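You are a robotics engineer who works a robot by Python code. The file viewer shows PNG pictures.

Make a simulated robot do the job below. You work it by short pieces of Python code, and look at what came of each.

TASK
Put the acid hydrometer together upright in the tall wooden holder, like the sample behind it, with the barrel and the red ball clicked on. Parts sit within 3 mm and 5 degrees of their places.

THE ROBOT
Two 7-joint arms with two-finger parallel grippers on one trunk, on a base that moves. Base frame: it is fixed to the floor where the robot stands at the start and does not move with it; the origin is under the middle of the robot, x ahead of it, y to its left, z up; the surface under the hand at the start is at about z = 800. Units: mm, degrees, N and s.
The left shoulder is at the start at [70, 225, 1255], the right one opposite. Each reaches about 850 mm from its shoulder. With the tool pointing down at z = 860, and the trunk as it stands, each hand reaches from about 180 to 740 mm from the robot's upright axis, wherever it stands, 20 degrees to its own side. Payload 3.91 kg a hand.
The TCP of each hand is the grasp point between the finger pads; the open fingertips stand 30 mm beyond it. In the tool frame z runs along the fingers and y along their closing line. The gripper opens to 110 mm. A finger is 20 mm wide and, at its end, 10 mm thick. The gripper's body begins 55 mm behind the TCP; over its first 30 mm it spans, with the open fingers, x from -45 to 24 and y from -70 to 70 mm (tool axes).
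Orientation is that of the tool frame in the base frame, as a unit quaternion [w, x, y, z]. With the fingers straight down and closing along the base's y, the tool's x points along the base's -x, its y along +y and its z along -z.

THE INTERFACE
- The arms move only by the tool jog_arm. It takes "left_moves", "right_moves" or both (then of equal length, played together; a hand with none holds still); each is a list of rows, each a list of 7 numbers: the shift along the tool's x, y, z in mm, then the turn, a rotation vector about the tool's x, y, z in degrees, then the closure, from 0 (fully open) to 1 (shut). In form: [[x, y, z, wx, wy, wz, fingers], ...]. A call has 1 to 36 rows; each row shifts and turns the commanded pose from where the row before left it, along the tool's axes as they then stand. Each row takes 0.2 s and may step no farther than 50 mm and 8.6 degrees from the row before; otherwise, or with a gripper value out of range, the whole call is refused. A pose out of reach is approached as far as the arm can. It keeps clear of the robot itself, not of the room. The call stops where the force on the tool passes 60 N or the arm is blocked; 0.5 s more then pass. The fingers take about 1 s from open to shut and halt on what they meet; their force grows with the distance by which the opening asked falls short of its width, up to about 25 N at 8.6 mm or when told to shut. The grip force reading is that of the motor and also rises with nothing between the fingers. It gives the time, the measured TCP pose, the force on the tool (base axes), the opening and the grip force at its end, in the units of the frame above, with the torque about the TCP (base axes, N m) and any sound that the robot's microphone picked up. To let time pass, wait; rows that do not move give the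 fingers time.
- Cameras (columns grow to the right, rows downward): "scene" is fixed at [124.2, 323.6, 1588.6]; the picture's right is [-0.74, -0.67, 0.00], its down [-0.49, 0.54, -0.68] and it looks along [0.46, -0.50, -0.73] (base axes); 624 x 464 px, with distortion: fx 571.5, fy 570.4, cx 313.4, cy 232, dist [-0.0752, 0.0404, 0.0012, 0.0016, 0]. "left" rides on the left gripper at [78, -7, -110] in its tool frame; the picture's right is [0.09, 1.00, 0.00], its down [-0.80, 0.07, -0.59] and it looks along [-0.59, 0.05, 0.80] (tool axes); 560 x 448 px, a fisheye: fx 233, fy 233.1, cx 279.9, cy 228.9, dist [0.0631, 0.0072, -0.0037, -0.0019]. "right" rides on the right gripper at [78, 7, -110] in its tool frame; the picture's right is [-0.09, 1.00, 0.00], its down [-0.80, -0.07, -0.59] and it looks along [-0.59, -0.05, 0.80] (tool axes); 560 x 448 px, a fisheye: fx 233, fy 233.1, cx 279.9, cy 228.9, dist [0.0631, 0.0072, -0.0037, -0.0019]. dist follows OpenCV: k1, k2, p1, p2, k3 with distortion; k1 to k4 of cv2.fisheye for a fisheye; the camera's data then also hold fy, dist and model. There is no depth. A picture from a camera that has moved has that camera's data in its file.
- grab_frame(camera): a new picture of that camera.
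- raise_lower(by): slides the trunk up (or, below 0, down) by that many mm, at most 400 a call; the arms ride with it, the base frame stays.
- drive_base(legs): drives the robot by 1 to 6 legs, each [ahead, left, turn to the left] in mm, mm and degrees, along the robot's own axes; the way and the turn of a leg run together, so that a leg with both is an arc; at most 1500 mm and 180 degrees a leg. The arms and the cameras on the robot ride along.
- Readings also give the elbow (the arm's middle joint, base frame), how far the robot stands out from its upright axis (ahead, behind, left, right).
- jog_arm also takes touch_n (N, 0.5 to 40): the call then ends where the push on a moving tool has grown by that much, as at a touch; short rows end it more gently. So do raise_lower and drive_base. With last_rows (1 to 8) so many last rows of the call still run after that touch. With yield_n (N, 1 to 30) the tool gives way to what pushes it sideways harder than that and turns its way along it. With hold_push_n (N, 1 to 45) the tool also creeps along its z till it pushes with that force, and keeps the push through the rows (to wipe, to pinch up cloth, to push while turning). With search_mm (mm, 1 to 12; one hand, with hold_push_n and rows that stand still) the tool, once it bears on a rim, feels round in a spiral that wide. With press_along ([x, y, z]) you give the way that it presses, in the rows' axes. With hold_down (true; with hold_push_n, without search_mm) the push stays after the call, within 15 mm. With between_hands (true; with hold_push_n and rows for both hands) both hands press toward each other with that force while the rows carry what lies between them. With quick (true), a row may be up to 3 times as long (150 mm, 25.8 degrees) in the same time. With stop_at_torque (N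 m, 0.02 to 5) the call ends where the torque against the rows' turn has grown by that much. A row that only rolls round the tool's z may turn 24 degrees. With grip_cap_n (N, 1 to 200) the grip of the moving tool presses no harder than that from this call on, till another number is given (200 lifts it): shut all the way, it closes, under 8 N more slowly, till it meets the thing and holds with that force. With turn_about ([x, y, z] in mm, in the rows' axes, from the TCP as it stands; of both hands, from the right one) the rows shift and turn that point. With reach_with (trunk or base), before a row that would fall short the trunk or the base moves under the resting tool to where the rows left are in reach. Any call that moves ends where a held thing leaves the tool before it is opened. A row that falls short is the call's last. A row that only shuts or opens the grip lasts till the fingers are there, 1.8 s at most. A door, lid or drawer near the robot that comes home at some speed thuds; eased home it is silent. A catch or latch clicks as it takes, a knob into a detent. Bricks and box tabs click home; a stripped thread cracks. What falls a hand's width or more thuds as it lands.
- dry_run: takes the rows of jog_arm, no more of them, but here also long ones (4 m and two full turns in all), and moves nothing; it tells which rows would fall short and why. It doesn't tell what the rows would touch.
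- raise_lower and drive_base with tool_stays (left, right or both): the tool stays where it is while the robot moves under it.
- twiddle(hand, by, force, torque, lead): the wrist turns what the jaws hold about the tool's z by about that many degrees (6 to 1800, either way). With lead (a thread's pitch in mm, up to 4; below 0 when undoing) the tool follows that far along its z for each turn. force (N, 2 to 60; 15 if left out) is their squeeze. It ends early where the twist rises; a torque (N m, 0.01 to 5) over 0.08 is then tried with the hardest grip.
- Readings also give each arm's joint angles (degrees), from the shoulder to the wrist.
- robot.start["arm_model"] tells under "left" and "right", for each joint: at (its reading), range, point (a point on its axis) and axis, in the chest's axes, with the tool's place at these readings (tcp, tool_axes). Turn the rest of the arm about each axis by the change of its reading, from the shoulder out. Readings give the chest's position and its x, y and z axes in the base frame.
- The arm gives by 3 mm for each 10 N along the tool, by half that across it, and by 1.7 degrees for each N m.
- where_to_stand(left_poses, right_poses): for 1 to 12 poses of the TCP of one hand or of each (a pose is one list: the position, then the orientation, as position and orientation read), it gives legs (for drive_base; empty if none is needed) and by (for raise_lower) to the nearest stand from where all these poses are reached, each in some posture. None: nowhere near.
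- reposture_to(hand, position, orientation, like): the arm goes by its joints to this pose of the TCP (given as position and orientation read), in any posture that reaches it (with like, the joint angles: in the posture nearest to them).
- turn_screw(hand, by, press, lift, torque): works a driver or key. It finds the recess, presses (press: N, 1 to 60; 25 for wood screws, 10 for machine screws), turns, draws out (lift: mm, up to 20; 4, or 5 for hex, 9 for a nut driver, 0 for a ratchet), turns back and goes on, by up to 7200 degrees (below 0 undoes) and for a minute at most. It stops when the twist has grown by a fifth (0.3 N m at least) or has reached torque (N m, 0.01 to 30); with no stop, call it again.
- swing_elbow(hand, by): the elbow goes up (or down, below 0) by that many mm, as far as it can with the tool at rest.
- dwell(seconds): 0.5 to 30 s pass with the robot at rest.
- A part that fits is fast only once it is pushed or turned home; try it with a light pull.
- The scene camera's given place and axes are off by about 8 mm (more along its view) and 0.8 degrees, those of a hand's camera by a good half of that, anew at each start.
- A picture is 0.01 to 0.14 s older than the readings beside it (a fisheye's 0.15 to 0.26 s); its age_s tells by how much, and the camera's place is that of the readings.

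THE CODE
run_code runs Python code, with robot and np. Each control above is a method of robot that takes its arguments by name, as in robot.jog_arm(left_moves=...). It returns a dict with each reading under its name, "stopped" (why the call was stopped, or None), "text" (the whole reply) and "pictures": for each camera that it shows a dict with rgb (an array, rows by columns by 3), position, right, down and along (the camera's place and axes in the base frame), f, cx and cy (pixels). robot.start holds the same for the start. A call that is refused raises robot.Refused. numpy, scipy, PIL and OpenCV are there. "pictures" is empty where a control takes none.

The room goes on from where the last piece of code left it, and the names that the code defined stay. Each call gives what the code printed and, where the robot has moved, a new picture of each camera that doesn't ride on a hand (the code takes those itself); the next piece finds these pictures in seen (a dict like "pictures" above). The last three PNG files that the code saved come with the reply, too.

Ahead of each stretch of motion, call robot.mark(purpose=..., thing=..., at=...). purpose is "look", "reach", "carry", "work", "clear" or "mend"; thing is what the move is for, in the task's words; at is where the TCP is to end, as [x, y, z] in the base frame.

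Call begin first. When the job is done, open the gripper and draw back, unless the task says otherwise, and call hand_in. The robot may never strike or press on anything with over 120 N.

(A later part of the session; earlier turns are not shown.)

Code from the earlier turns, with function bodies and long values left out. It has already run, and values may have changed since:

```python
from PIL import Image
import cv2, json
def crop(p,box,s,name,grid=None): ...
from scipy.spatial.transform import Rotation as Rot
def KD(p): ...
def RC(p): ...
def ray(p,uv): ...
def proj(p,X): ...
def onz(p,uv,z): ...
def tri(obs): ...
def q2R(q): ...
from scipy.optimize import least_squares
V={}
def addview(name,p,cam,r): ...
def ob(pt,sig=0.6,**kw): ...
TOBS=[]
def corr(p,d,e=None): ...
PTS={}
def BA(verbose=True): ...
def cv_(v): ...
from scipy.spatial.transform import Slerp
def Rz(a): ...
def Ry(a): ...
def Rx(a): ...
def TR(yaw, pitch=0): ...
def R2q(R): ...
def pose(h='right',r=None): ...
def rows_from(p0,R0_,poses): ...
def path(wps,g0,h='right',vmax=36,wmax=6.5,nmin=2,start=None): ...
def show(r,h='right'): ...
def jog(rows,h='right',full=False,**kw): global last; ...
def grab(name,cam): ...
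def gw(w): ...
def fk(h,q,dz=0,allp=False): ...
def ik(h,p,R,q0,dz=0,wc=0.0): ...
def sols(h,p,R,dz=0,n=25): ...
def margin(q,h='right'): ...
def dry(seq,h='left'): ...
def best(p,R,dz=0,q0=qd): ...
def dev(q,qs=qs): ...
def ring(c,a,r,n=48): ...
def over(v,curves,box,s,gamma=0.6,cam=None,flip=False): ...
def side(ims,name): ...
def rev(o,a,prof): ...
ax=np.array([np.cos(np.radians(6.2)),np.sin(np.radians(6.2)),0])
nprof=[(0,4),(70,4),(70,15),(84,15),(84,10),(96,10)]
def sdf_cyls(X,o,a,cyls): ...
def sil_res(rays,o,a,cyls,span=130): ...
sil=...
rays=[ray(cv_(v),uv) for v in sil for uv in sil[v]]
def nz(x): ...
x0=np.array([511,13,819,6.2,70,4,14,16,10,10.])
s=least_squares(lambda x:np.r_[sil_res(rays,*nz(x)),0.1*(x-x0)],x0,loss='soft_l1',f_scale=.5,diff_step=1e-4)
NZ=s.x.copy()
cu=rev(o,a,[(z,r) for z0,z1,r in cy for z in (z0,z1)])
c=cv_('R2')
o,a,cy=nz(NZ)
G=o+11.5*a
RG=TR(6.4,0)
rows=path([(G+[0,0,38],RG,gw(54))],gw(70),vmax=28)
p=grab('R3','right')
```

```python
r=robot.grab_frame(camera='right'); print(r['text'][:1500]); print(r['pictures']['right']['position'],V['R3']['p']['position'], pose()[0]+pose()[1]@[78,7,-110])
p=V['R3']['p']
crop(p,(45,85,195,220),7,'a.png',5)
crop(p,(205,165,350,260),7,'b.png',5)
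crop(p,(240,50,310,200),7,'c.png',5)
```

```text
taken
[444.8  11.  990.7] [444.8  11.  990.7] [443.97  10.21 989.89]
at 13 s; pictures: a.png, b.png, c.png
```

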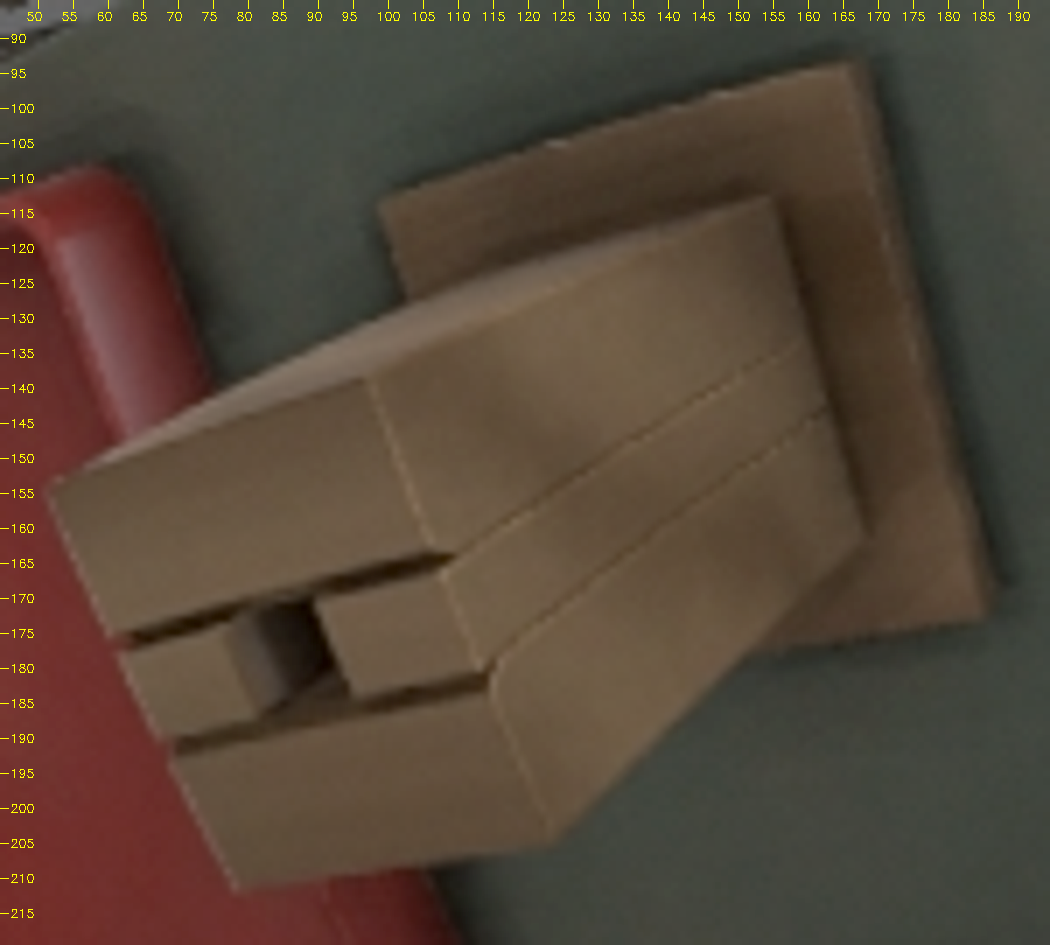

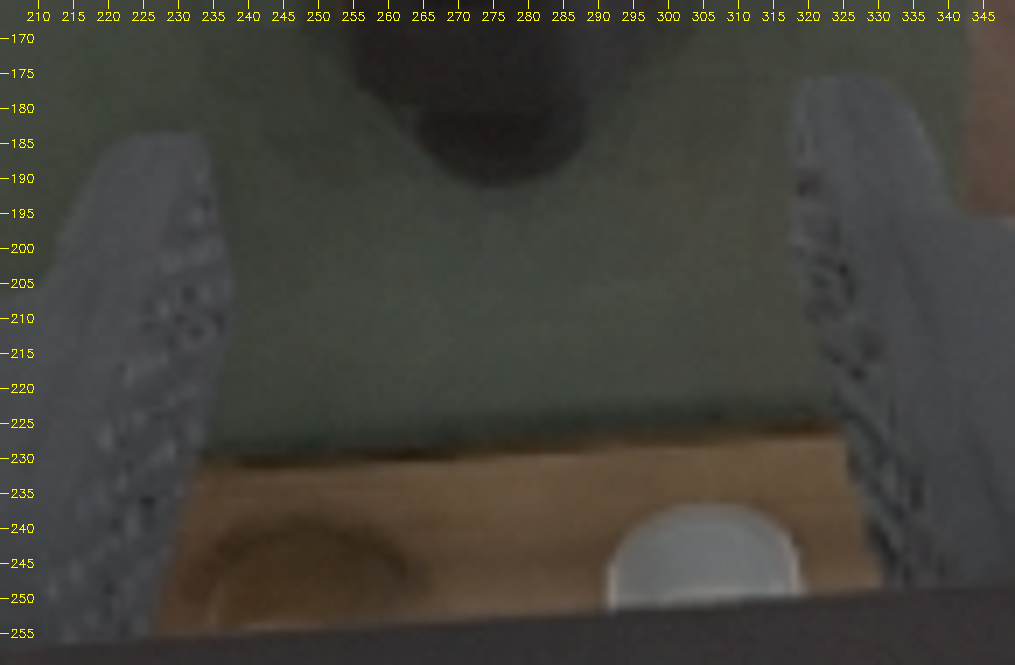

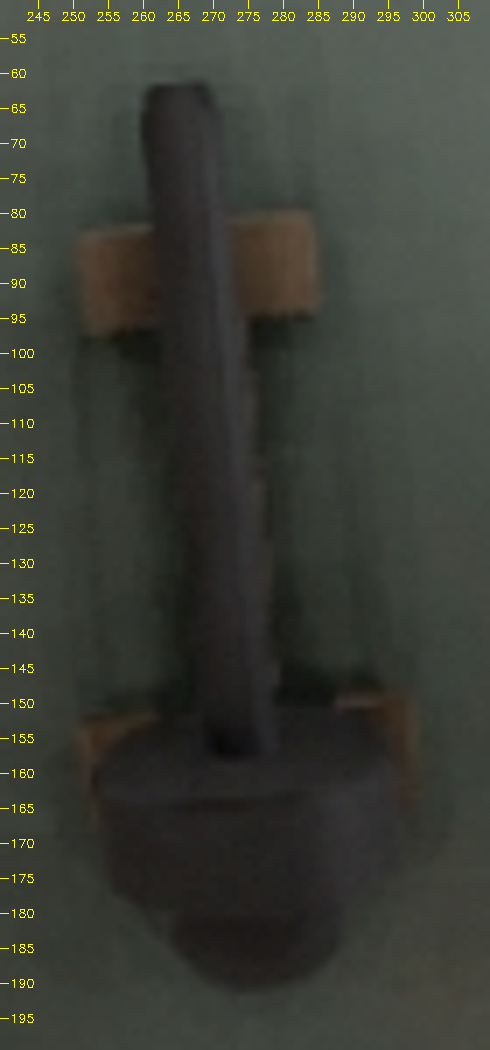

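```python
for v in V:
    if V[v]['cam']=='right':
        tp_,tR_=V[v]['tools']['right']; print(v,tR_.T@(V[v]['p']['position']-tp_),(RC(V[v]['p'])@tR_).round(4).tolist())
ob('hole',0.5,R3=(86.2,178)); ob('hbNL',R3=(166,93.5)); ob('hbNR',R3=(98.6,113.7)); ob('hbFL',R3=(184.5,172.7))
ob('htNR',R3=(50.8,154.2)); ob('htFR',R3=(78.5,212)); ob('htFL',R3=(124,205)); ob('htNL',0.6,R3=(97,138.5))
ob('s1',0.6,R3=(107.5,164.3)); ob('s2',0.6,R3=(114,181.7)); ob('s3',0.6,R3=(61,176.5)); ob('s4',0.6,R3=(68.5,191.3))
ob('ntip',R3=(265,61.5))
w=54.7/2
for x,uv in [((10,-w,30),(233.4,183.5)),((-10,-w,30),(237.8,207)),((10,w,30),(318.3,175.7)),((-10,w,30),(317.7,200.5))]:
    TOBS.append(('R3','right',np.array(x,float),np.array(uv,float),1.0))
BA()
sil['R3']=[(265,61.3),(259.9,68),(270.8,68),(266.5,140),(277.5,140),(252.8,161),(255,176.5),(296.3,160),(295.5,172),(276,191.2),(265,185),(287.3,185),(275,150.5)]
rays=[ray(cv_(v),uv) for v in sil for uv in sil[v]]
s=least_squares(lambda x:np.r_[sil_res(rays,*nz(x)),0.1*(x-x0)],x0,loss='soft_l1',f_scale=.5,diff_step=1e-4)
print(s.x,s.fun[:len(rays)].round(1)); NZ=s.x.copy()
```

```text
R0 [  77.6     8.02 -110.88] [[-0.0887, 0.9961, 0.002], [-0.8019, -0.0702, -0.5933], [-0.5908, -0.0542, 0.805]]
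R1 [  77.65    9.17 -110.74] [[-0.0884, 0.9961, -0.0009], [-0.7991, -0.0714, -0.597], [-0.5947, -0.0521, 0.8022]]
R2 [  77.05    7.28 -109.78] [[-0.0867, 0.9962, -0.003], [-0.8, -0.0714, -0.5957], [-0.5937, -0.0493, 0.8032]]
R3 [  77.08    7.7  -110.81] [[-0.0854, 0.9963, 0.0007], [-0.802, -0.0684, -0.5934], [-0.5912, -0.0513, 0.8049]]
cost 49.54501395995828 304
scene [ 0.    0.17  0.82 -0.4  -0.03  0.8 ] [2.16 2.24 1.83 0.15 0.15 0.12]
left [ 4.47 -1.53 -2.31 -0.12  0.89  0.1 ] [0.65 0.68 1.02 0.19 0.16 0.14]
right [ 1.53  3.61  3.06  0.36 -0.3  -0.13] [0.51 0.51 0.62 0.16 0.14 0.12]
L0 [ 0.   -0.42  0.12  0.07  0.    0.02]
R0 [ 0.11  0.38  0.03 -0.05  0.03 -0.04]
R1 [-0.15 -0.48 -0.35  0.03 -0.04  0.02]
R2 [-0.31  0.08 -0.38 -0.01 -0.01  0.02]
R3 [ 0.22  0.42  0.51 -0.01  0.01 -0.  ]
ball [624.38 -81.17 861.54] [1.48 0.94 1.55]
btop [608.64  45.11 956.32] [1.41 1.16 1.17]
f_ry [615.66 -13.96 905.76] [1.03 0.65 0.93]
f_yg [615.59 -13.85 884.85] [1.07 0.66 1.01]
ftip [616.48 -14.45 925.75] [1.12 0.82 1.08]
hbFL [526.91 -65.86 810.  ] [1.36 1.05 2.41]
hbNL [459.44 -73.6  806.03] [0.84 0.77 1.62]
hbNR [ 467.1  -143.94  804.57] [0.92 1.04 1.54]
hole [ 497.05 -104.62  880.3 ] [0.68 0.53 0.72]
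htFL [515.97 -80.4  881.07] [0.74 0.56 0.8 ]
htFR [ 521.34 -124.34  880.75] [0.78 0.63 0.81]
htNL [473.34 -85.43 880.42] [0.68 0.64 0.86]
htNR [ 477.98 -129.24  880.11] [0.71 0.59 0.76]
nflange [516.68  12.04 819.33] [2.43 2.   4.76]
ntip [441.31   3.77 817.73] [0.72 0.61 1.42]
pcbA [ 502.03 -367.3   814.27] [1.15 1.52 1.99]
pcbB [ 636.2  -353.6   814.71] [1.37 1.33 1.56]
pcbC [ 644.55 -432.7   815.28] [1.86 2.22 1.98]
rkFL [631.62  74.44 808.26] [ 6.48  3.38 10.98]
rkNL [584.09  68.85 806.19] [1.12 0.82 1.33]
rkNR [ 603.72 -118.41  805.38] [1.38 0.83 1.49]
s1 [489.68 -83.61 879.85] [0.66 0.51 0.72]
s2 [500.58 -82.82 880.62] [0.68 0.52 0.72]
s3 [ 494.12 -127.38  880.18] [0.71 0.54 0.72]
s4 [ 505.31 -125.99  880.32] [0.72 0.54 0.72]
tcorner [405.54  58.02 801.57] [1.92 1.91 4.55]
[('S0', 'btop', [-0.0, 1.1]), ('S0', 'tcorner', [-1.2, 0.6]), ('L0', 'tcorner', [-1.6, -0.1]), ('R0', '[ 10. -55.  30.]', [0.2, -1.3]), ('R0', '[-10. -55.  30.]', [2.0, 0.1]), ('R3', '[-10.   -27.35  30.  ]', [1.1, 1.1]), ('R3', '[10.   27.35 30.  ]', [-1.9, 0.2]), ('R3', '[-10.    27.35  30.  ]', [-1.2, 1.7])]
[509.86  11.01 818.06   6.06  68.83   3.84  12.84  16.57  12.77   8.85] [-0.3 -0.3 -0.1  0.8  0.2  0.   0.3 -0.2 -0.4 -0.1 -0.1 -0.3 -0.1 -0.1  0.2  0.2 -0.4 -1.2 -0.3 -0.2  0.1 -1.   2.2 -0.4  0.2  0.3 -1.4 -0.3  0.2  2.4 -0.2
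  0.8 -1.3  0.3 -0.2  0.1  0.2 -0.1  0.2 -0.2 -0.3  0.5 -0.  -0.   0.6  0.4 -0.1  0.5  0.6 -0.1 -2.6]
at 13 s; pictures: none, as the robot has not moved
```

```python
G=np.array([521.7,12.5,841.5]); RG=TR(6.2,0)
rows=path([(G,RG,gw(48))],gw(54),vmax=14,start=(np.array([523.1,12.3,880.5]),pose()[1]))
rows+=[[0,0,0,0,0,0,1.0]]
r=jog(rows)
p=grab('R4','right')
crop(p,(200,40,350,260),4,'a.png',10)
print(p['position']-pose()[1]@[77.4,7.9,-110.5])
```

```text
t 14.8 stopped None pos [522.   11.8 838.6] z [-0.006, -0.0, -1.0] y [-0.104, 0.995, 0.0] F [-0.6, 0.2, 0.6] M [-0.01, 0.01, -0.04] w 32.5 gf 25.3 J [28.6, -8.7, -25.5, 52.3, -31.8, -80.4, 51.9] chest [5.8, 1.9, 1355.3]
  > right joints allow a turn about the tool's z of: [20.0, -330.0]
[522.34  12.74 839.04]
at 15 s; pictures: scene, a.png
```

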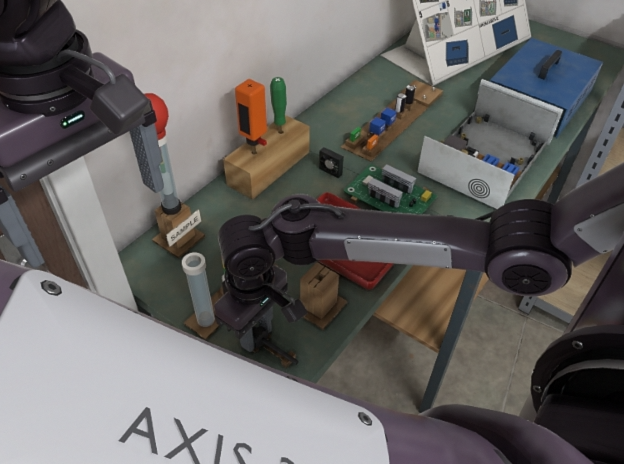

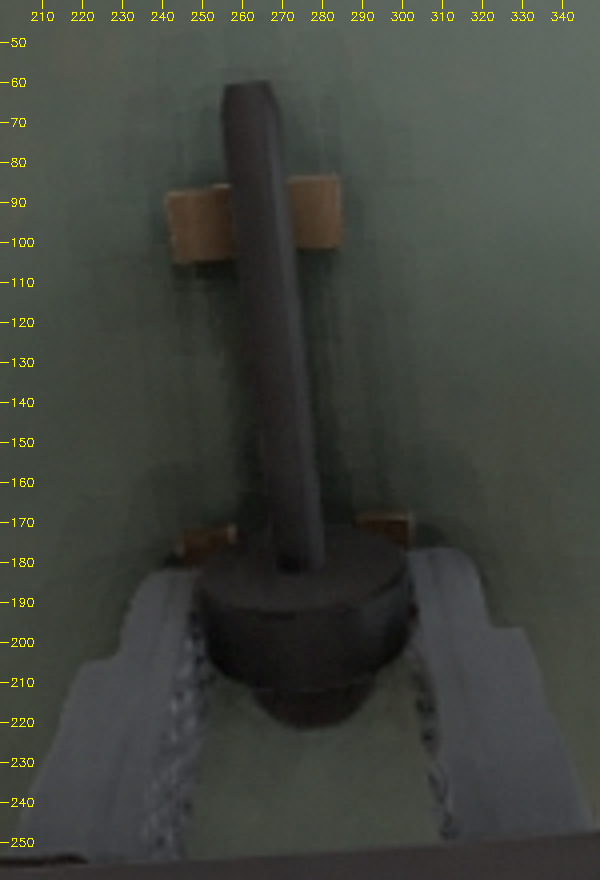

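```python
def tcp_est(v):
    tp_,tR_=V[v]['tools']['right']; return 0.5*(tp_+V[v]['p']['position']-tR_@[77.4,7.9,-110.5]),tR_
tp4,tR4=tcp_est('R4')
o,a,cy=nz(NZ)
print('flange in tool',tR4.T@(o-tp4),'axis',tR4.T@a)
H=PTS['hole'].copy()
RP=TR(6,90)
tipT=np.array([81,0,20.8])
Pp=H+[0,0,14]-RP@tipT
wps=[(tp4+[-2,0,35],TR(6,2),1),((495,-25,962),TR(6,48),1),(Pp+[0,8,8],TR(6,84),1),(Pp,RP,1)]
rows=path(wps,1.0,vmax=30,wmax=7)
def sim(rows,h='right'):
    p,R=pose(h); out=[]
    for r_ in rows:
        p=p+R@r_[:3]; R=R@Rot.from_rotvec(np.radians(r_[3:6])).as_matrix(); out.append((p,R))
    return out
for p_,R_ in sim(rows): print(p_.round(0),'tip',(p_+R_@tipT).round(0),'cam',(p_+R_@[78,7,-110]).round(0))
print(robot.dry_run(right_moves=rows)['text'])
```

```text
flange in tool [12.25  0.02 20.83] axis [-1.    0.   -0.01]
[522.  12. 848.] tip [441.   4. 827.] cam [443.  11. 958.]
[521.  12. 869.] tip [441.   4. 846.] cam [439.  11. 977.]
[518.  11. 889.] tip [441.   3. 858.] cam [426.   9. 988.]
[515.   8. 907.] tip [442.   1. 866.] cam [412.   5. 994.]
[511.   4. 922.] tip [444.  -4. 873.] cam [398.  -1. 996.]
[507.  -3. 936.] tip [446.  -9. 879.] cam [386.  -9. 995.]
[502. -10. 947.] tip [449. -16. 883.] cam [375. -17. 992.]
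[498. -18. 956.] tip [453. -23. 886.] cam [366. -25. 985.]
[494. -27. 963.] tip [458. -31. 888.] cam [360. -34. 976.]
[490. -39. 969.] tip [462. -42. 890.] cam [355. -46. 965.]
[485. -54. 975.] tip [467. -56. 893.] cam [352. -61. 954.]
[481. -71. 979.] tip [473. -72. 896.] cam [351. -77. 943.]
[477. -87. 982.] tip [480. -86. 899.] cam [353. -93. 930.]
[476. -99. 983.] tip [489. -98. 901.] cam [ 359. -105.  916.]
[ 476. -105.  978.] tip [ 495. -103.  896.] cam [ 364. -110.  902.]
[ 476. -107.  975.] tip [ 497. -105.  894.] cam [ 366. -111.  897.]
every row is in reach
at 15 s; pictures: scene
```

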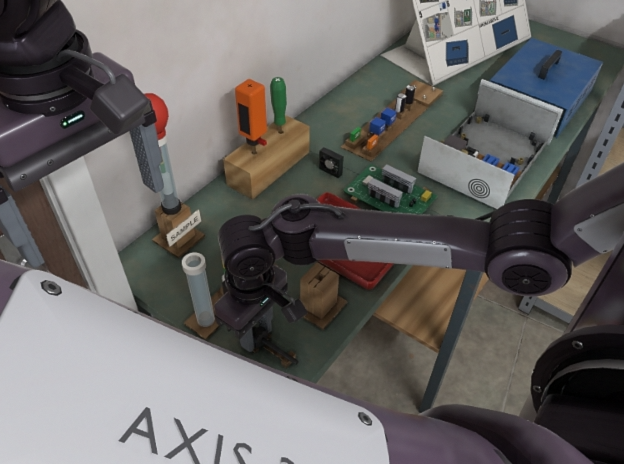

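```python
robot.mark(purpose='carry',thing='black nozzle into the tall wooden holder',at=[476,-107,892])
r=jog(rows)
p=grab('R5','right'); grab('S5','scene'); grab('L5','left')
Image.fromarray(p['rgb']).resize((1120,896),Image.LANCZOS).save('a.png')
crop(p,(200,0,340,120),7,'b.png',5)
crop(V['S5']['p'],(280,200,380,320),7,'c.png',5)
```

```text
t 19.1 stopped None pos [ 476.7 -106.9  976.1] z [0.994, 0.113, 0.0] y [-0.113, 0.994, 0.006] F [-0.3, -0.3, 0.3] M [0.02, 0.02, -0.02] w 32.5 gf 24.9 J [33.5, 33.5, -108.7, 92.4, 84.4, -23.4, 38.4] chest [5.0, 0.1, 1355.1]
  > right joints allow a turn about the tool's z of: [140.0, -210.0]
at 19 s; pictures: scene, a.png, b.png, c.png
```

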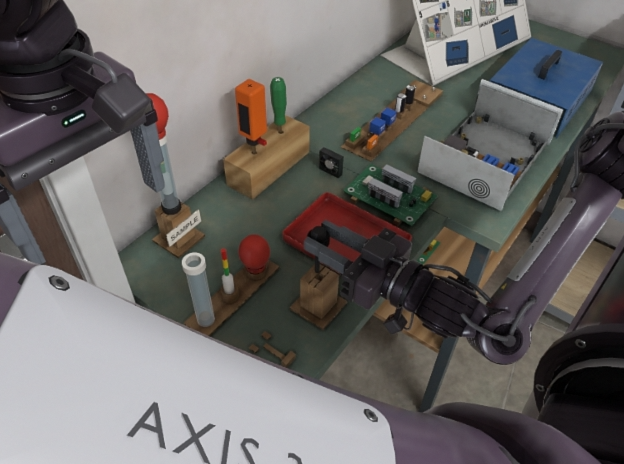

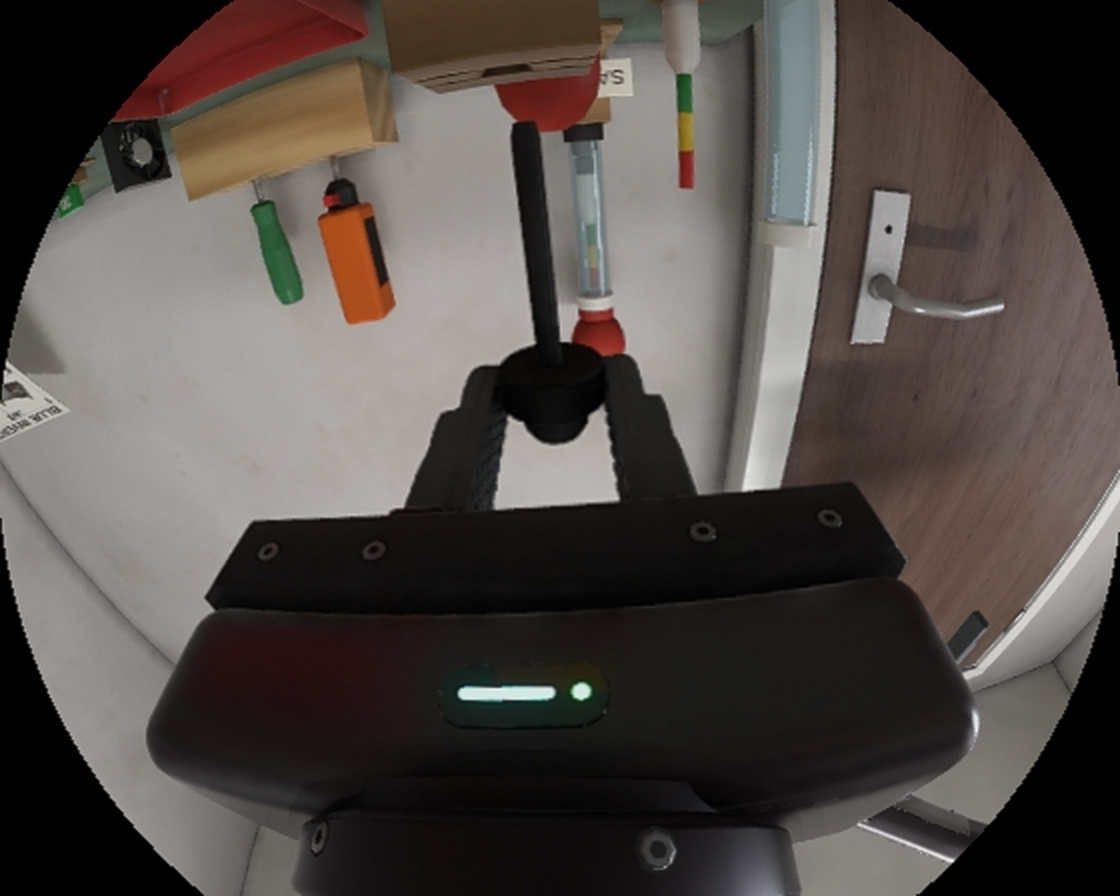

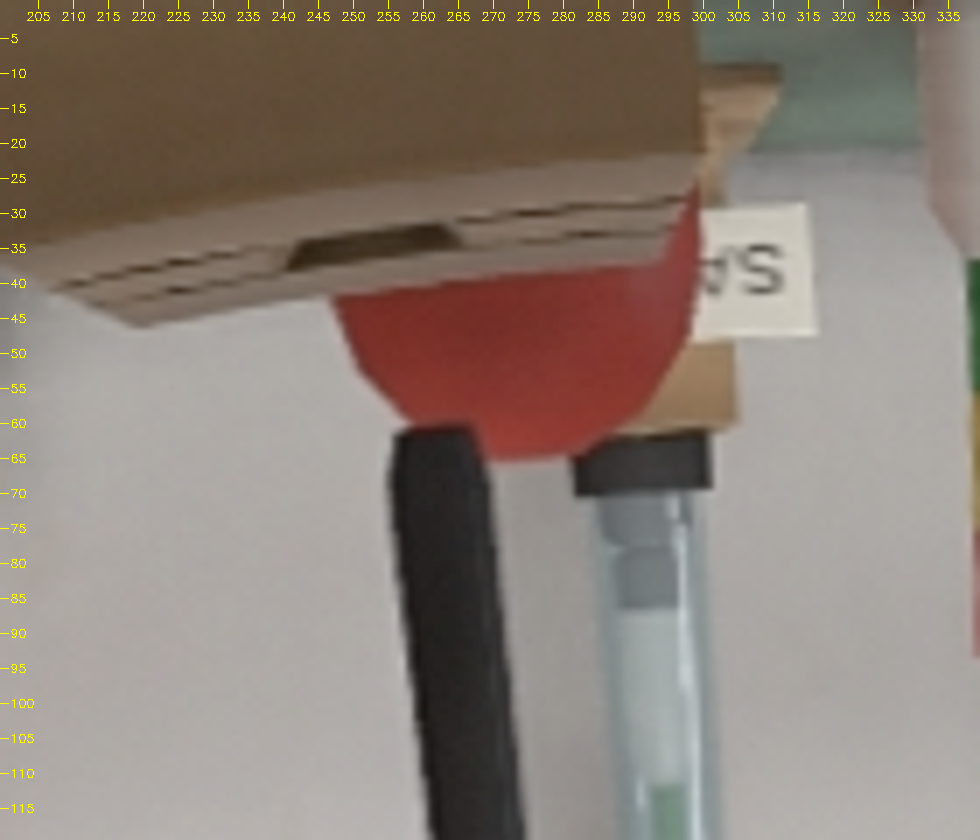

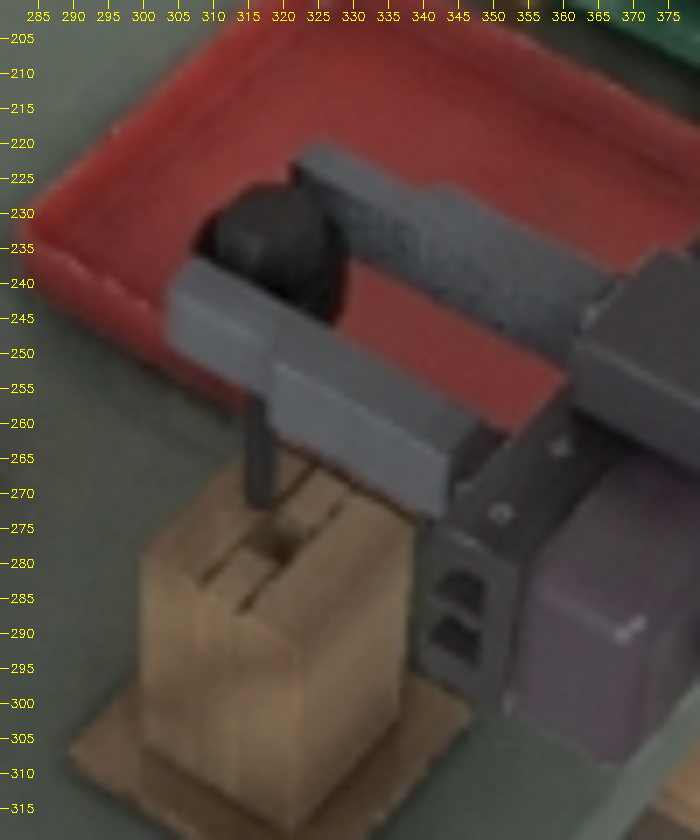

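```python
crop(V['S5']['p'],(300,250,340,295),18,'a.png',5)
c=cv_('L5'); print(proj(c,H),proj(c,H+[0,0,15]))
u,v=proj(c,H)[0].astype(int)
crop(V['L5']['p'],(u-35,v-25,u+25,v+40),14,'b.png',5)
crop(V['R5']['p'],(185,0,400,140),5,'c.png',10)
c=cv_('R5')
for n in ('hole','htFR','htFL','htNL','htNR','s1','s2','s3','s4','ftip','f_ry','f_yg','btop'): print(n,proj(c,PTS[n])[0])
print(tri([(cv_('R5'),(261.3,60.3)),(cv_('S5'),(316.6,271.3))]))
tp5,tR5=tcp_est('R5'); print(tp5+tR5@tipT)
```

```text
[[146.61 118.58]] [[143.3  119.95]]
hole [252.99  30.23]
htFR [218.87  43.5 ]
htFL [295.41  34.22]
htNL [301.63  16.64]
htNR [194.71  31.16]
s1 [298.35  23.12]
s2 [295.99  28.77]
s3 [205.62  36.24]
s4 [211.94  39.3 ]
ftip [343.34  92.35]
f_ry [343.85  73.34]
f_yg [343.5   53.04]
btop [394.11 120.45]
(array([ 499.19, -101.67,  895.51]), [array([ 0.9, -0.7]), array([ 0.2, -0.3])])
[ 497.75 -103.6   895.6 ]
at 19 s; pictures: a.png, b.png, c.png
```

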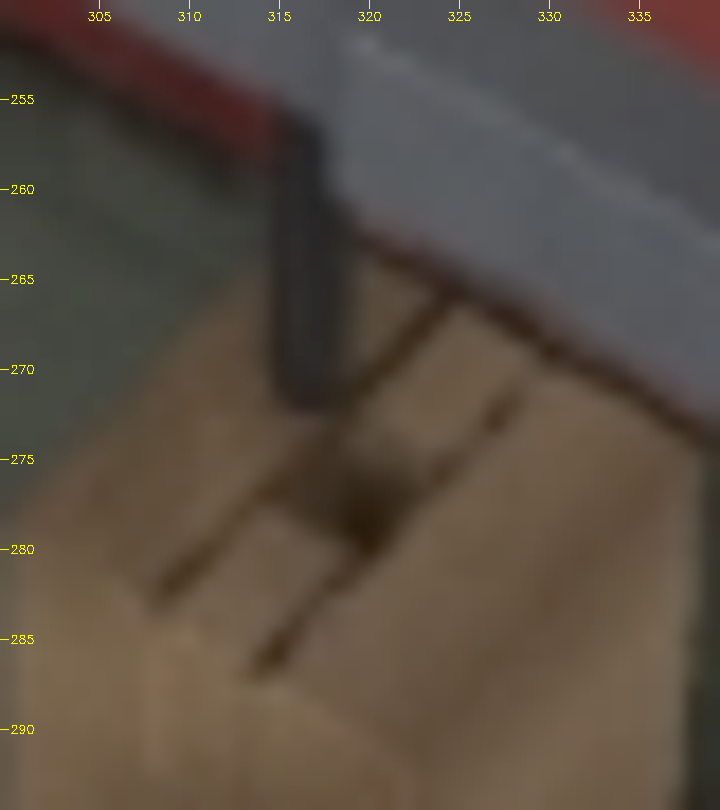

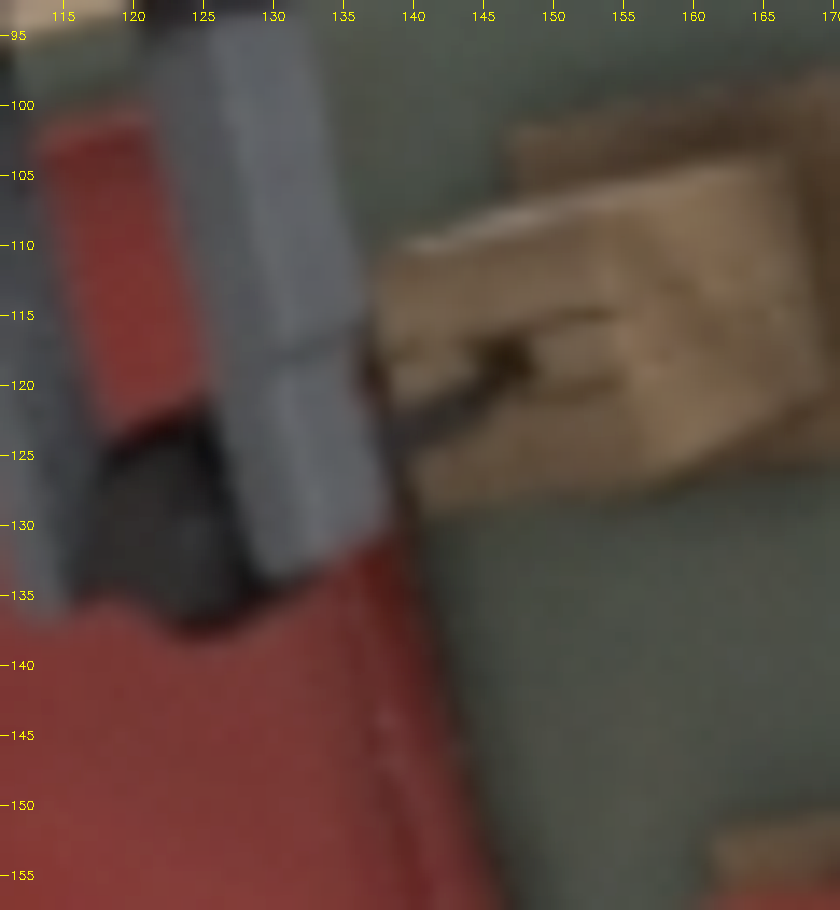

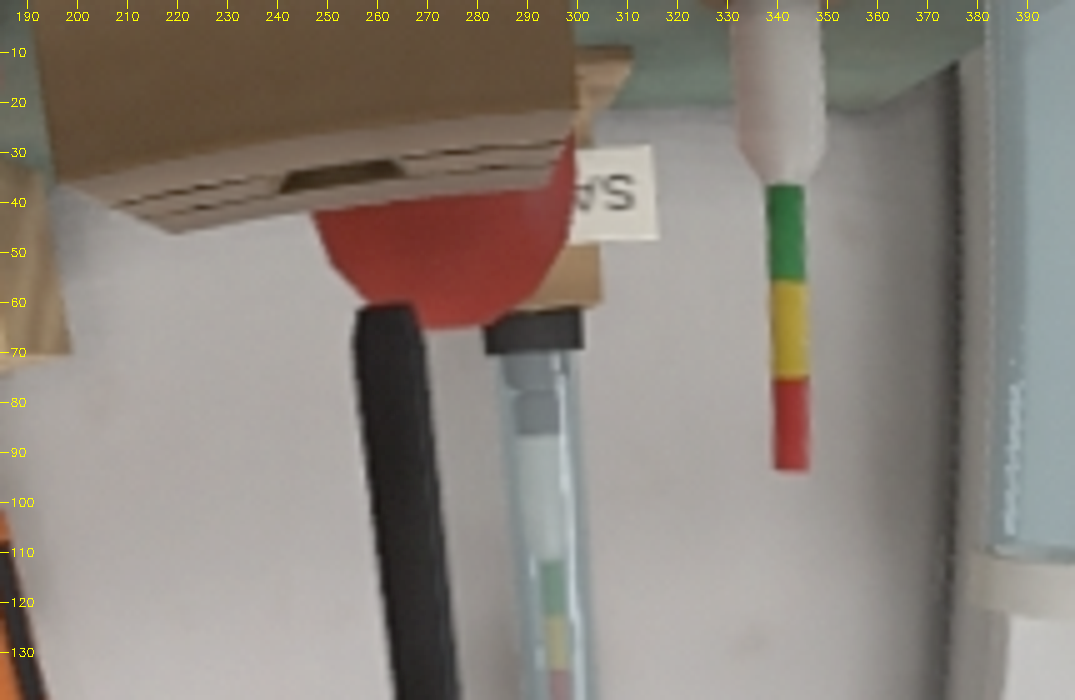

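```python
ob('hole',0.5,R5=(253,34.9),S5=(319.2,277),L5=(146,118.3))
ob('htFR',R5=(219.2,46.4)); ob('htFL',R5=(294,36.8)); ob('htNL',R5=(299.7,21.5)); ob('htNR',R5=(195.5,35.7))
ob('s1',0.6,R5=(297.5,27.8)); ob('s2',0.6,R5=(295.7,32)); ob('s3',0.6,R5=(206.3,40.8)); ob('s4',0.6,R5=(212.3,43.3))
ob('s1',0.4,S5=(313.5,287.2)); ob('s2',0.4,S5=(307.8,283.3))
ob('ftip',R5=(342.8,93.7)); ob('f_ry',0.5,R5=(342.6,75.3)); ob('f_yg',0.5,R5=(342.2,55.5))
ob('tip5',0.4,R5=(261.4,60.4),S5=(316.6,270.9),L5=(144.3,120.3))
ob('f_gw',0.5,R5=(341.7,36.5),R1=(373.8,94),R2=(288.2,210.7))
BA()
H=PTS['hole'].copy(); print('tip-hole',PTS['tip5']-H)
```

```text
cost 58.829633041100365 360
scene [-0.61 -0.08  1.58 -0.39 -0.09  0.76] [2.07 2.15 1.8  0.14 0.14 0.12]
left [ 4.39 -1.66 -2.41 -0.06  0.89  0.06] [0.63 0.65 1.03 0.17 0.15 0.13]
right [ 1.64  3.92  2.16  0.34 -0.27 -0.2 ] [0.47 0.48 0.51 0.15 0.12 0.1 ]
L0 [-0.1  -0.63  0.18  0.11 -0.02  0.05]
R0 [ 0.06  0.37 -0.04 -0.05  0.02 -0.05]
R1 [ 0.25 -0.41  0.05  0.04  0.    0.04]
R2 [-0.08  0.03 -0.25 -0.02  0.03  0.03]
R3 [ 0.22  0.35  0.52 -0.    0.   -0.  ]
R5 [-0.62  0.17 -0.53  0.   -0.03 -0.04]
L5 [ 0.13  0.08 -0.03 -0.02  0.03 -0.02]
ball [623.71 -81.21 862.51] [1.43 0.9  1.46]
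btop [608.09  44.89 957.32] [1.34 1.13 1.06]
f_gw [614.26 -14.3  866.91] [1.5  0.76 0.86]
f_ry [615.09 -14.24 906.77] [0.86 0.58 0.68]
f_yg [614.89 -14.16 886.14] [0.9  0.59 0.72]
ftip [615.89 -14.43 926.48] [0.94 0.68 0.74]
hbFL [526.38 -65.82 811.03] [1.31 1.02 2.34]
hbNL [458.97 -73.45 807.13] [0.78 0.74 1.53]
hbNR [ 466.54 -143.73  805.61] [0.86 0.99 1.46]
hole [ 496.4  -104.48  881.45] [0.58 0.46 0.5 ]
htFL [515.7  -80.58 881.59] [0.63 0.48 0.55]
htFR [ 520.82 -124.23  881.52] [0.67 0.52 0.55]
htNL [472.96 -85.65 881.26] [0.59 0.48 0.51]
htNR [ 477.44 -129.09  881.01] [0.62 0.5  0.51]
nflange [516.22  12.01 820.51] [2.4  1.99 4.71]
ntip [440.95   3.86 818.92] [0.67 0.59 1.32]
pcbA [ 501.39 -367.18  814.83] [1.07 1.46 1.9 ]
pcbB [ 635.42 -353.48  815.38] [1.28 1.22 1.44]
pcbC [ 643.69 -432.5   815.9 ] [1.78 2.09 1.86]
rkFL [631.28  73.99 808.94] [ 6.48  3.39 11.  ]
rkNL [583.53  68.64 807.48] [1.04 0.77 1.18]
rkNR [ 603.03 -118.38  806.42] [1.31 0.76 1.38]
s1 [489.11 -83.57 880.91] [0.56 0.45 0.51]
s2 [500.14 -82.69 881.4 ] [0.58 0.46 0.51]
s3 [ 493.48 -127.23  881.24] [0.61 0.48 0.51]
s4 [ 504.71 -125.89  881.3 ] [0.62 0.48 0.51]
tcorner [405.32  58.06 802.9 ] [1.9  1.89 4.5 ]
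tip5 [ 499.24 -101.72  894.9 ] [0.83 0.47 0.49]
[('S0', 'tcorner', [-1.2, 0.6]), ('L0', 'tcorner', [-1.6, -0.2]), ('R0', '[ 10. -55.  30.]', [0.6, -1.4]), ('R0', '[-10. -55.  30.]', [2.3, -0.1]), ('R0', '[10. 55. 30.]', [-1.1, -0.5]), ('R0', '[-10.  55.  30.]', [-1.1, 0.5]), ('R3', '[-10.   -27.35  30.  ]', [1.2, 0.9]), ('R3', '[10.   27.35 30.  ]', [-2.2, 0.1]), ('R3', '[-10.    27.35  30.  ]', [-1.5, 1.5])]
tip-hole [ 2.84  2.76 13.45]
at 19 s; pictures: none, as the robot has not moved
```

```python
T=PTS['tip5']
cu5=rev(T,[0,0,1],[(0,3),(4,4),(35,4),(69,4),(69,16.5),(83,16.5),(83,10),(94,9)])
side([over('R5',cu5,(235,50,315,230),5,gamma=.45),over('S5',cu5,(298,215,338,280),13,gamma=.5)],'a.png')
side([over('L5',cu5,(108,105,158,145),16,gamma=.5)],'b.png')
```

```text
at 19 s; pictures: a.png, b.png
```

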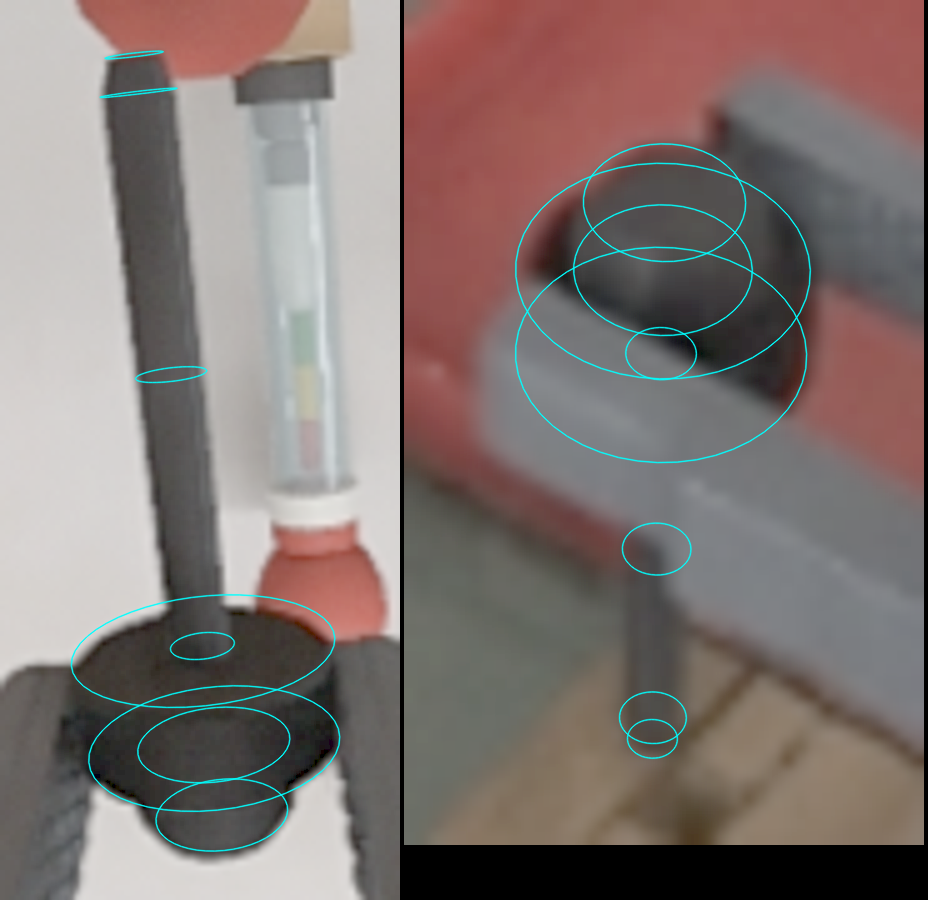

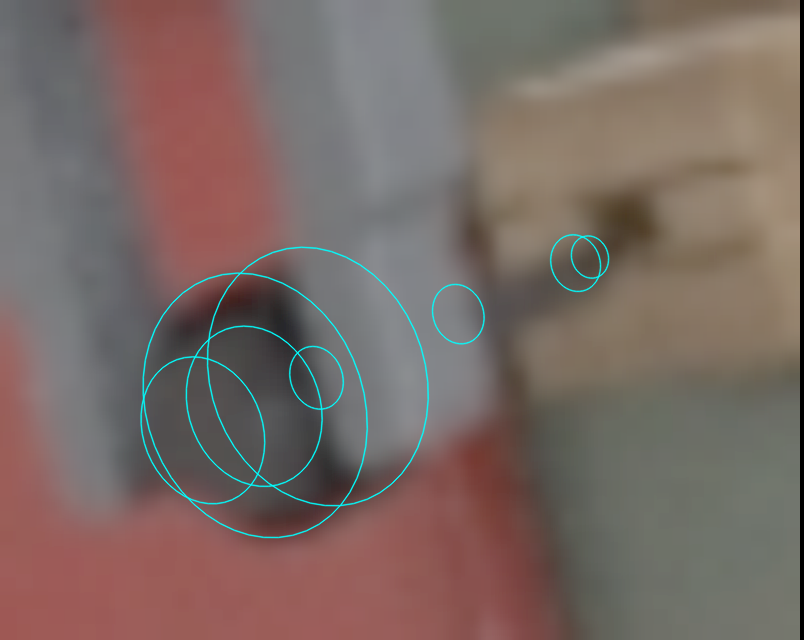

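```python
def rel(d,n=3,g=1.0,rot=None):
    p,R=pose(); R2=R if rot is None else rot@R
    sl=Slerp([0,1],Rot.from_matrix([R,R2]))
    return rows_from(p,R,[(p+np.array(d,float)*(k+1)/n,sl((k+1)/n).as_matrix(),g) for k in range(n)])
r=jog(rel([-2.7,-2.7,-9],3))
p=grab('R6','right'); grab('S6','scene')
tp6,tR6=tcp_est('R6'); print(tp6,tp6-tp5)
crop(p,(200,10,320,90),8,'a.png',5)
crop(V['S6']['p'],(300,250,340,295),18,'b.png',5)
```

```text
t 20.1 stopped None pos [ 474.3 -108.3  967.4] z [0.993, 0.114, 0.0] y [-0.114, 0.993, 0.007] F [0.5, -0.4, -0.5] M [0.02, -0.01, -0.03] w 32.5 gf 25.2 J [28.5, 34.0, -102.9, 91.4, 81.2, -19.3, 38.2] chest [4.9, -0.0, 1355.1]
  > right joints allow a turn about the tool's z of: [140.0, -210.0]
[ 474.45 -108.38  967.14] [-2.65 -1.98 -9.45]
at 20 s; pictures: scene, a.png, b.png
```

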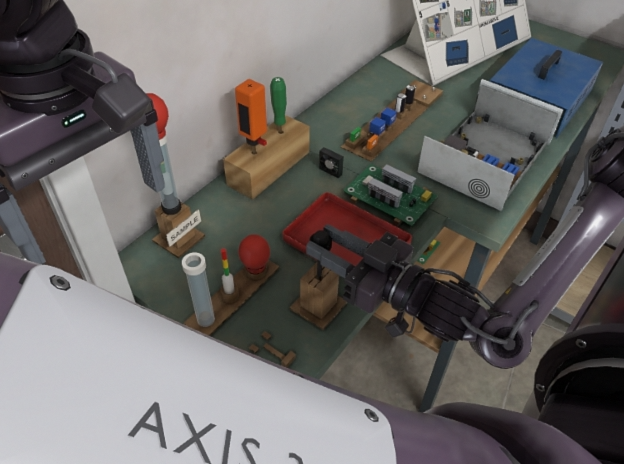

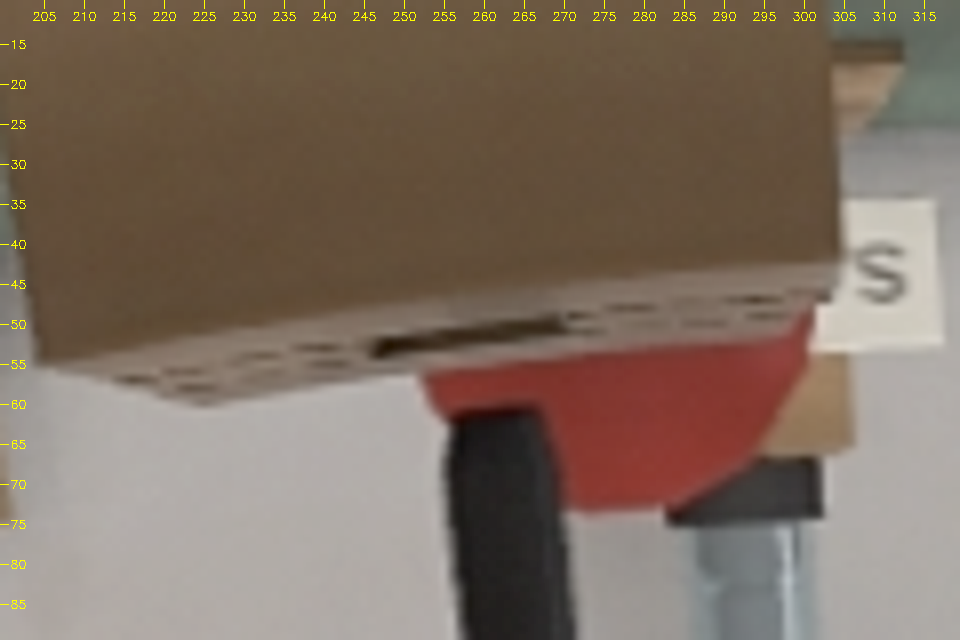

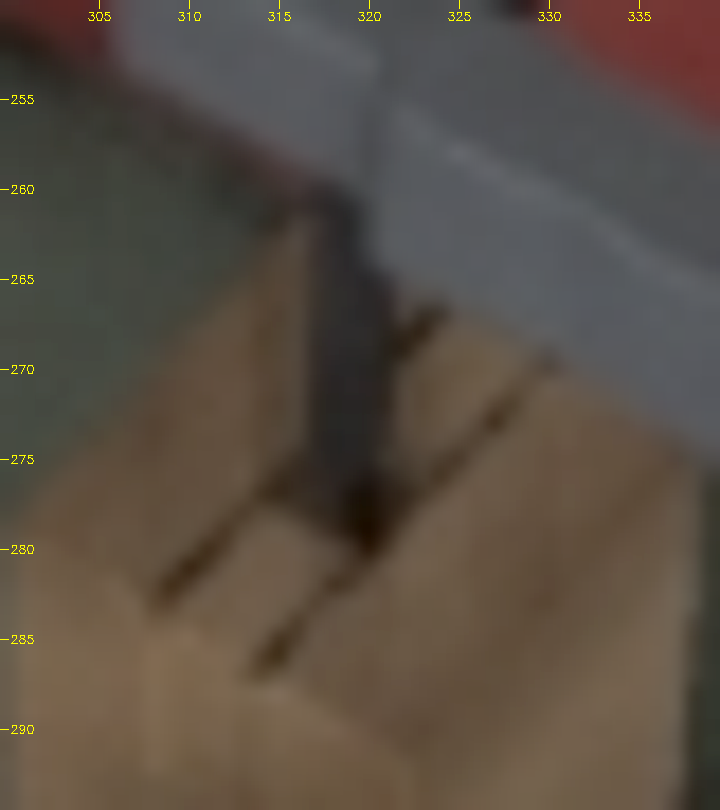

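```python
rows=rel([0,-0.5,-10],2)+rel([0,0,-68],8)
r=jog(rows,touch_n=4)
p=grab('R7','right'); grab('S7','scene')
tp7,tR7=tcp_est('R7'); print(tp7)
crop(p,(170,110,390,260),5,'a.png',10)
crop(V['S7']['p'],(280,235,380,335),8,'b.png',5)
```

```text
t 24.0 stopped stopped in row 10 (right hand): the force on the tool changed by as much as was asked; the commanded pose now lies on the row's line, as far along as the tool got pos [ 472.7 -108.7  891.8] z [0.994, 0.113, 0.0] y [-0.113, 0.994, 0.006] F [0.4, -0.1, -0.7] M [0.01, 0.0, 0.04] w 32.5 gf 24.6 J [14.6, 26.1, -86.8, 73.2, 72.4, -5.1, 44.5] chest [4.8, 0.2, 1355.3]
  > right joints allow a turn about the tool's z of: [180.0, -220.0]
  > stopped in row 10 (right hand): the force on the tool changed by as much as was asked; the commanded pose now lies on the row's line, as far along as the tool got
[ 473.15 -109.35  892.09]
at 24 s; pictures: scene, a.png, b.png
```

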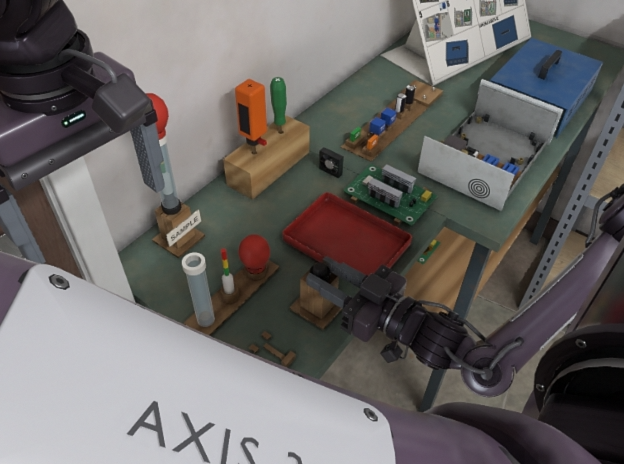

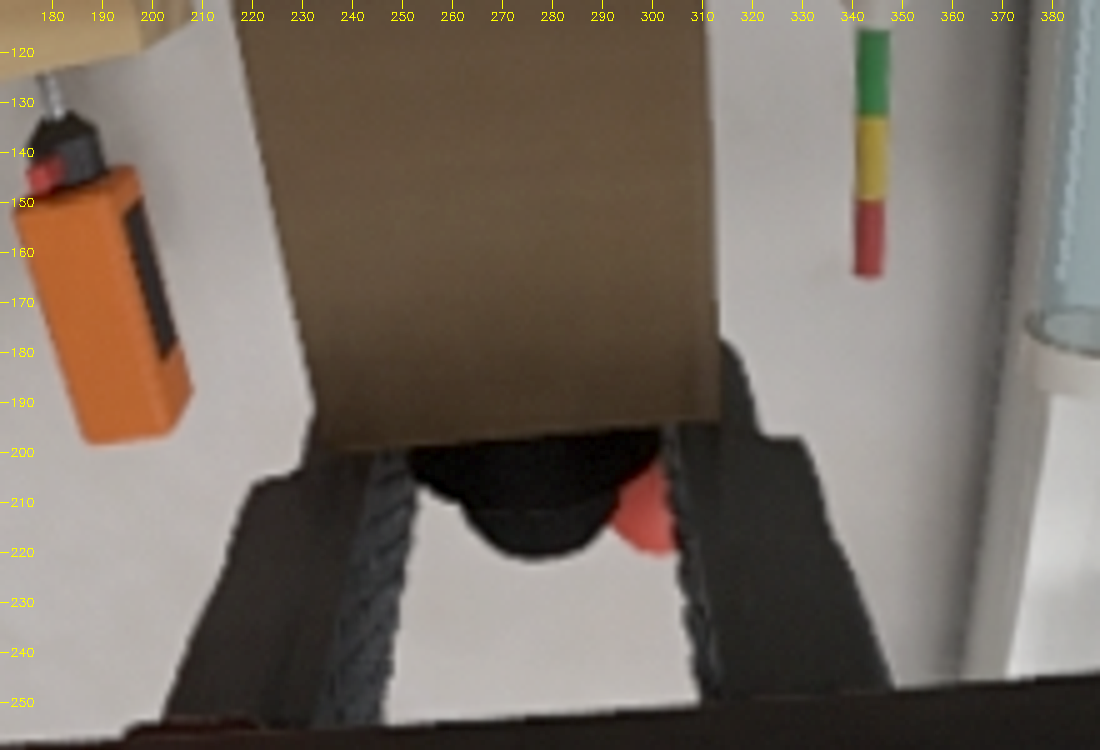

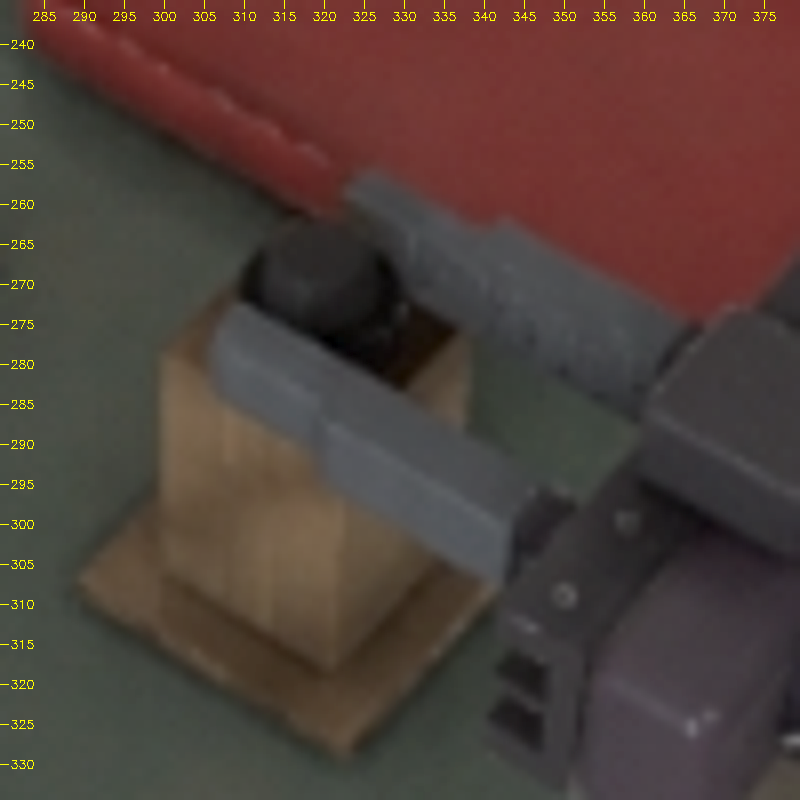

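```python
nprof=[(0,16.3),(13,16.3),(13,10.3),(20,10.3),(24,8.5)]
cu7=rev(H,[0,0,1],nprof)+[np.array([PTS[k] for k in ('htNL','htNR','htFR','htFL','htNL')])]
side([over('R7',cu7,(220,160,330,235),6,gamma=.45),over('S7',cu7,(295,250,345,300),11,gamma=.5)],'a.png')
print('nozzle flange est',PTS['tip5']+(tp7-tp5)+[-1,-.7,69],'hole',H)
B=PTS['btop']; base=np.array([B[0],B[1],807.])
cub=rev(base,[0,0,1],[(0,14),(50,14),(100,14),(138,14),(138,16.5),(150,16.5),(150,10.5)])
side([over('R1',cub,(385,45,445,170),6),over('R5',cub,(365,0,425,135),6),over('S7',cub,(175,245,225,335),8)],'b.png')
side([over('R2',cub,(310,160,360,255),7),over('R7',cub,(360,20,430,205),5),over('R3',cub,(280,225,330,260),7)],'c.png')
```

```text
nozzle flange est [ 494.29 -105.37  879.4 ] hole [ 496.4  -104.48  881.45]
at 24 s; pictures: a.png, b.png, c.png
```

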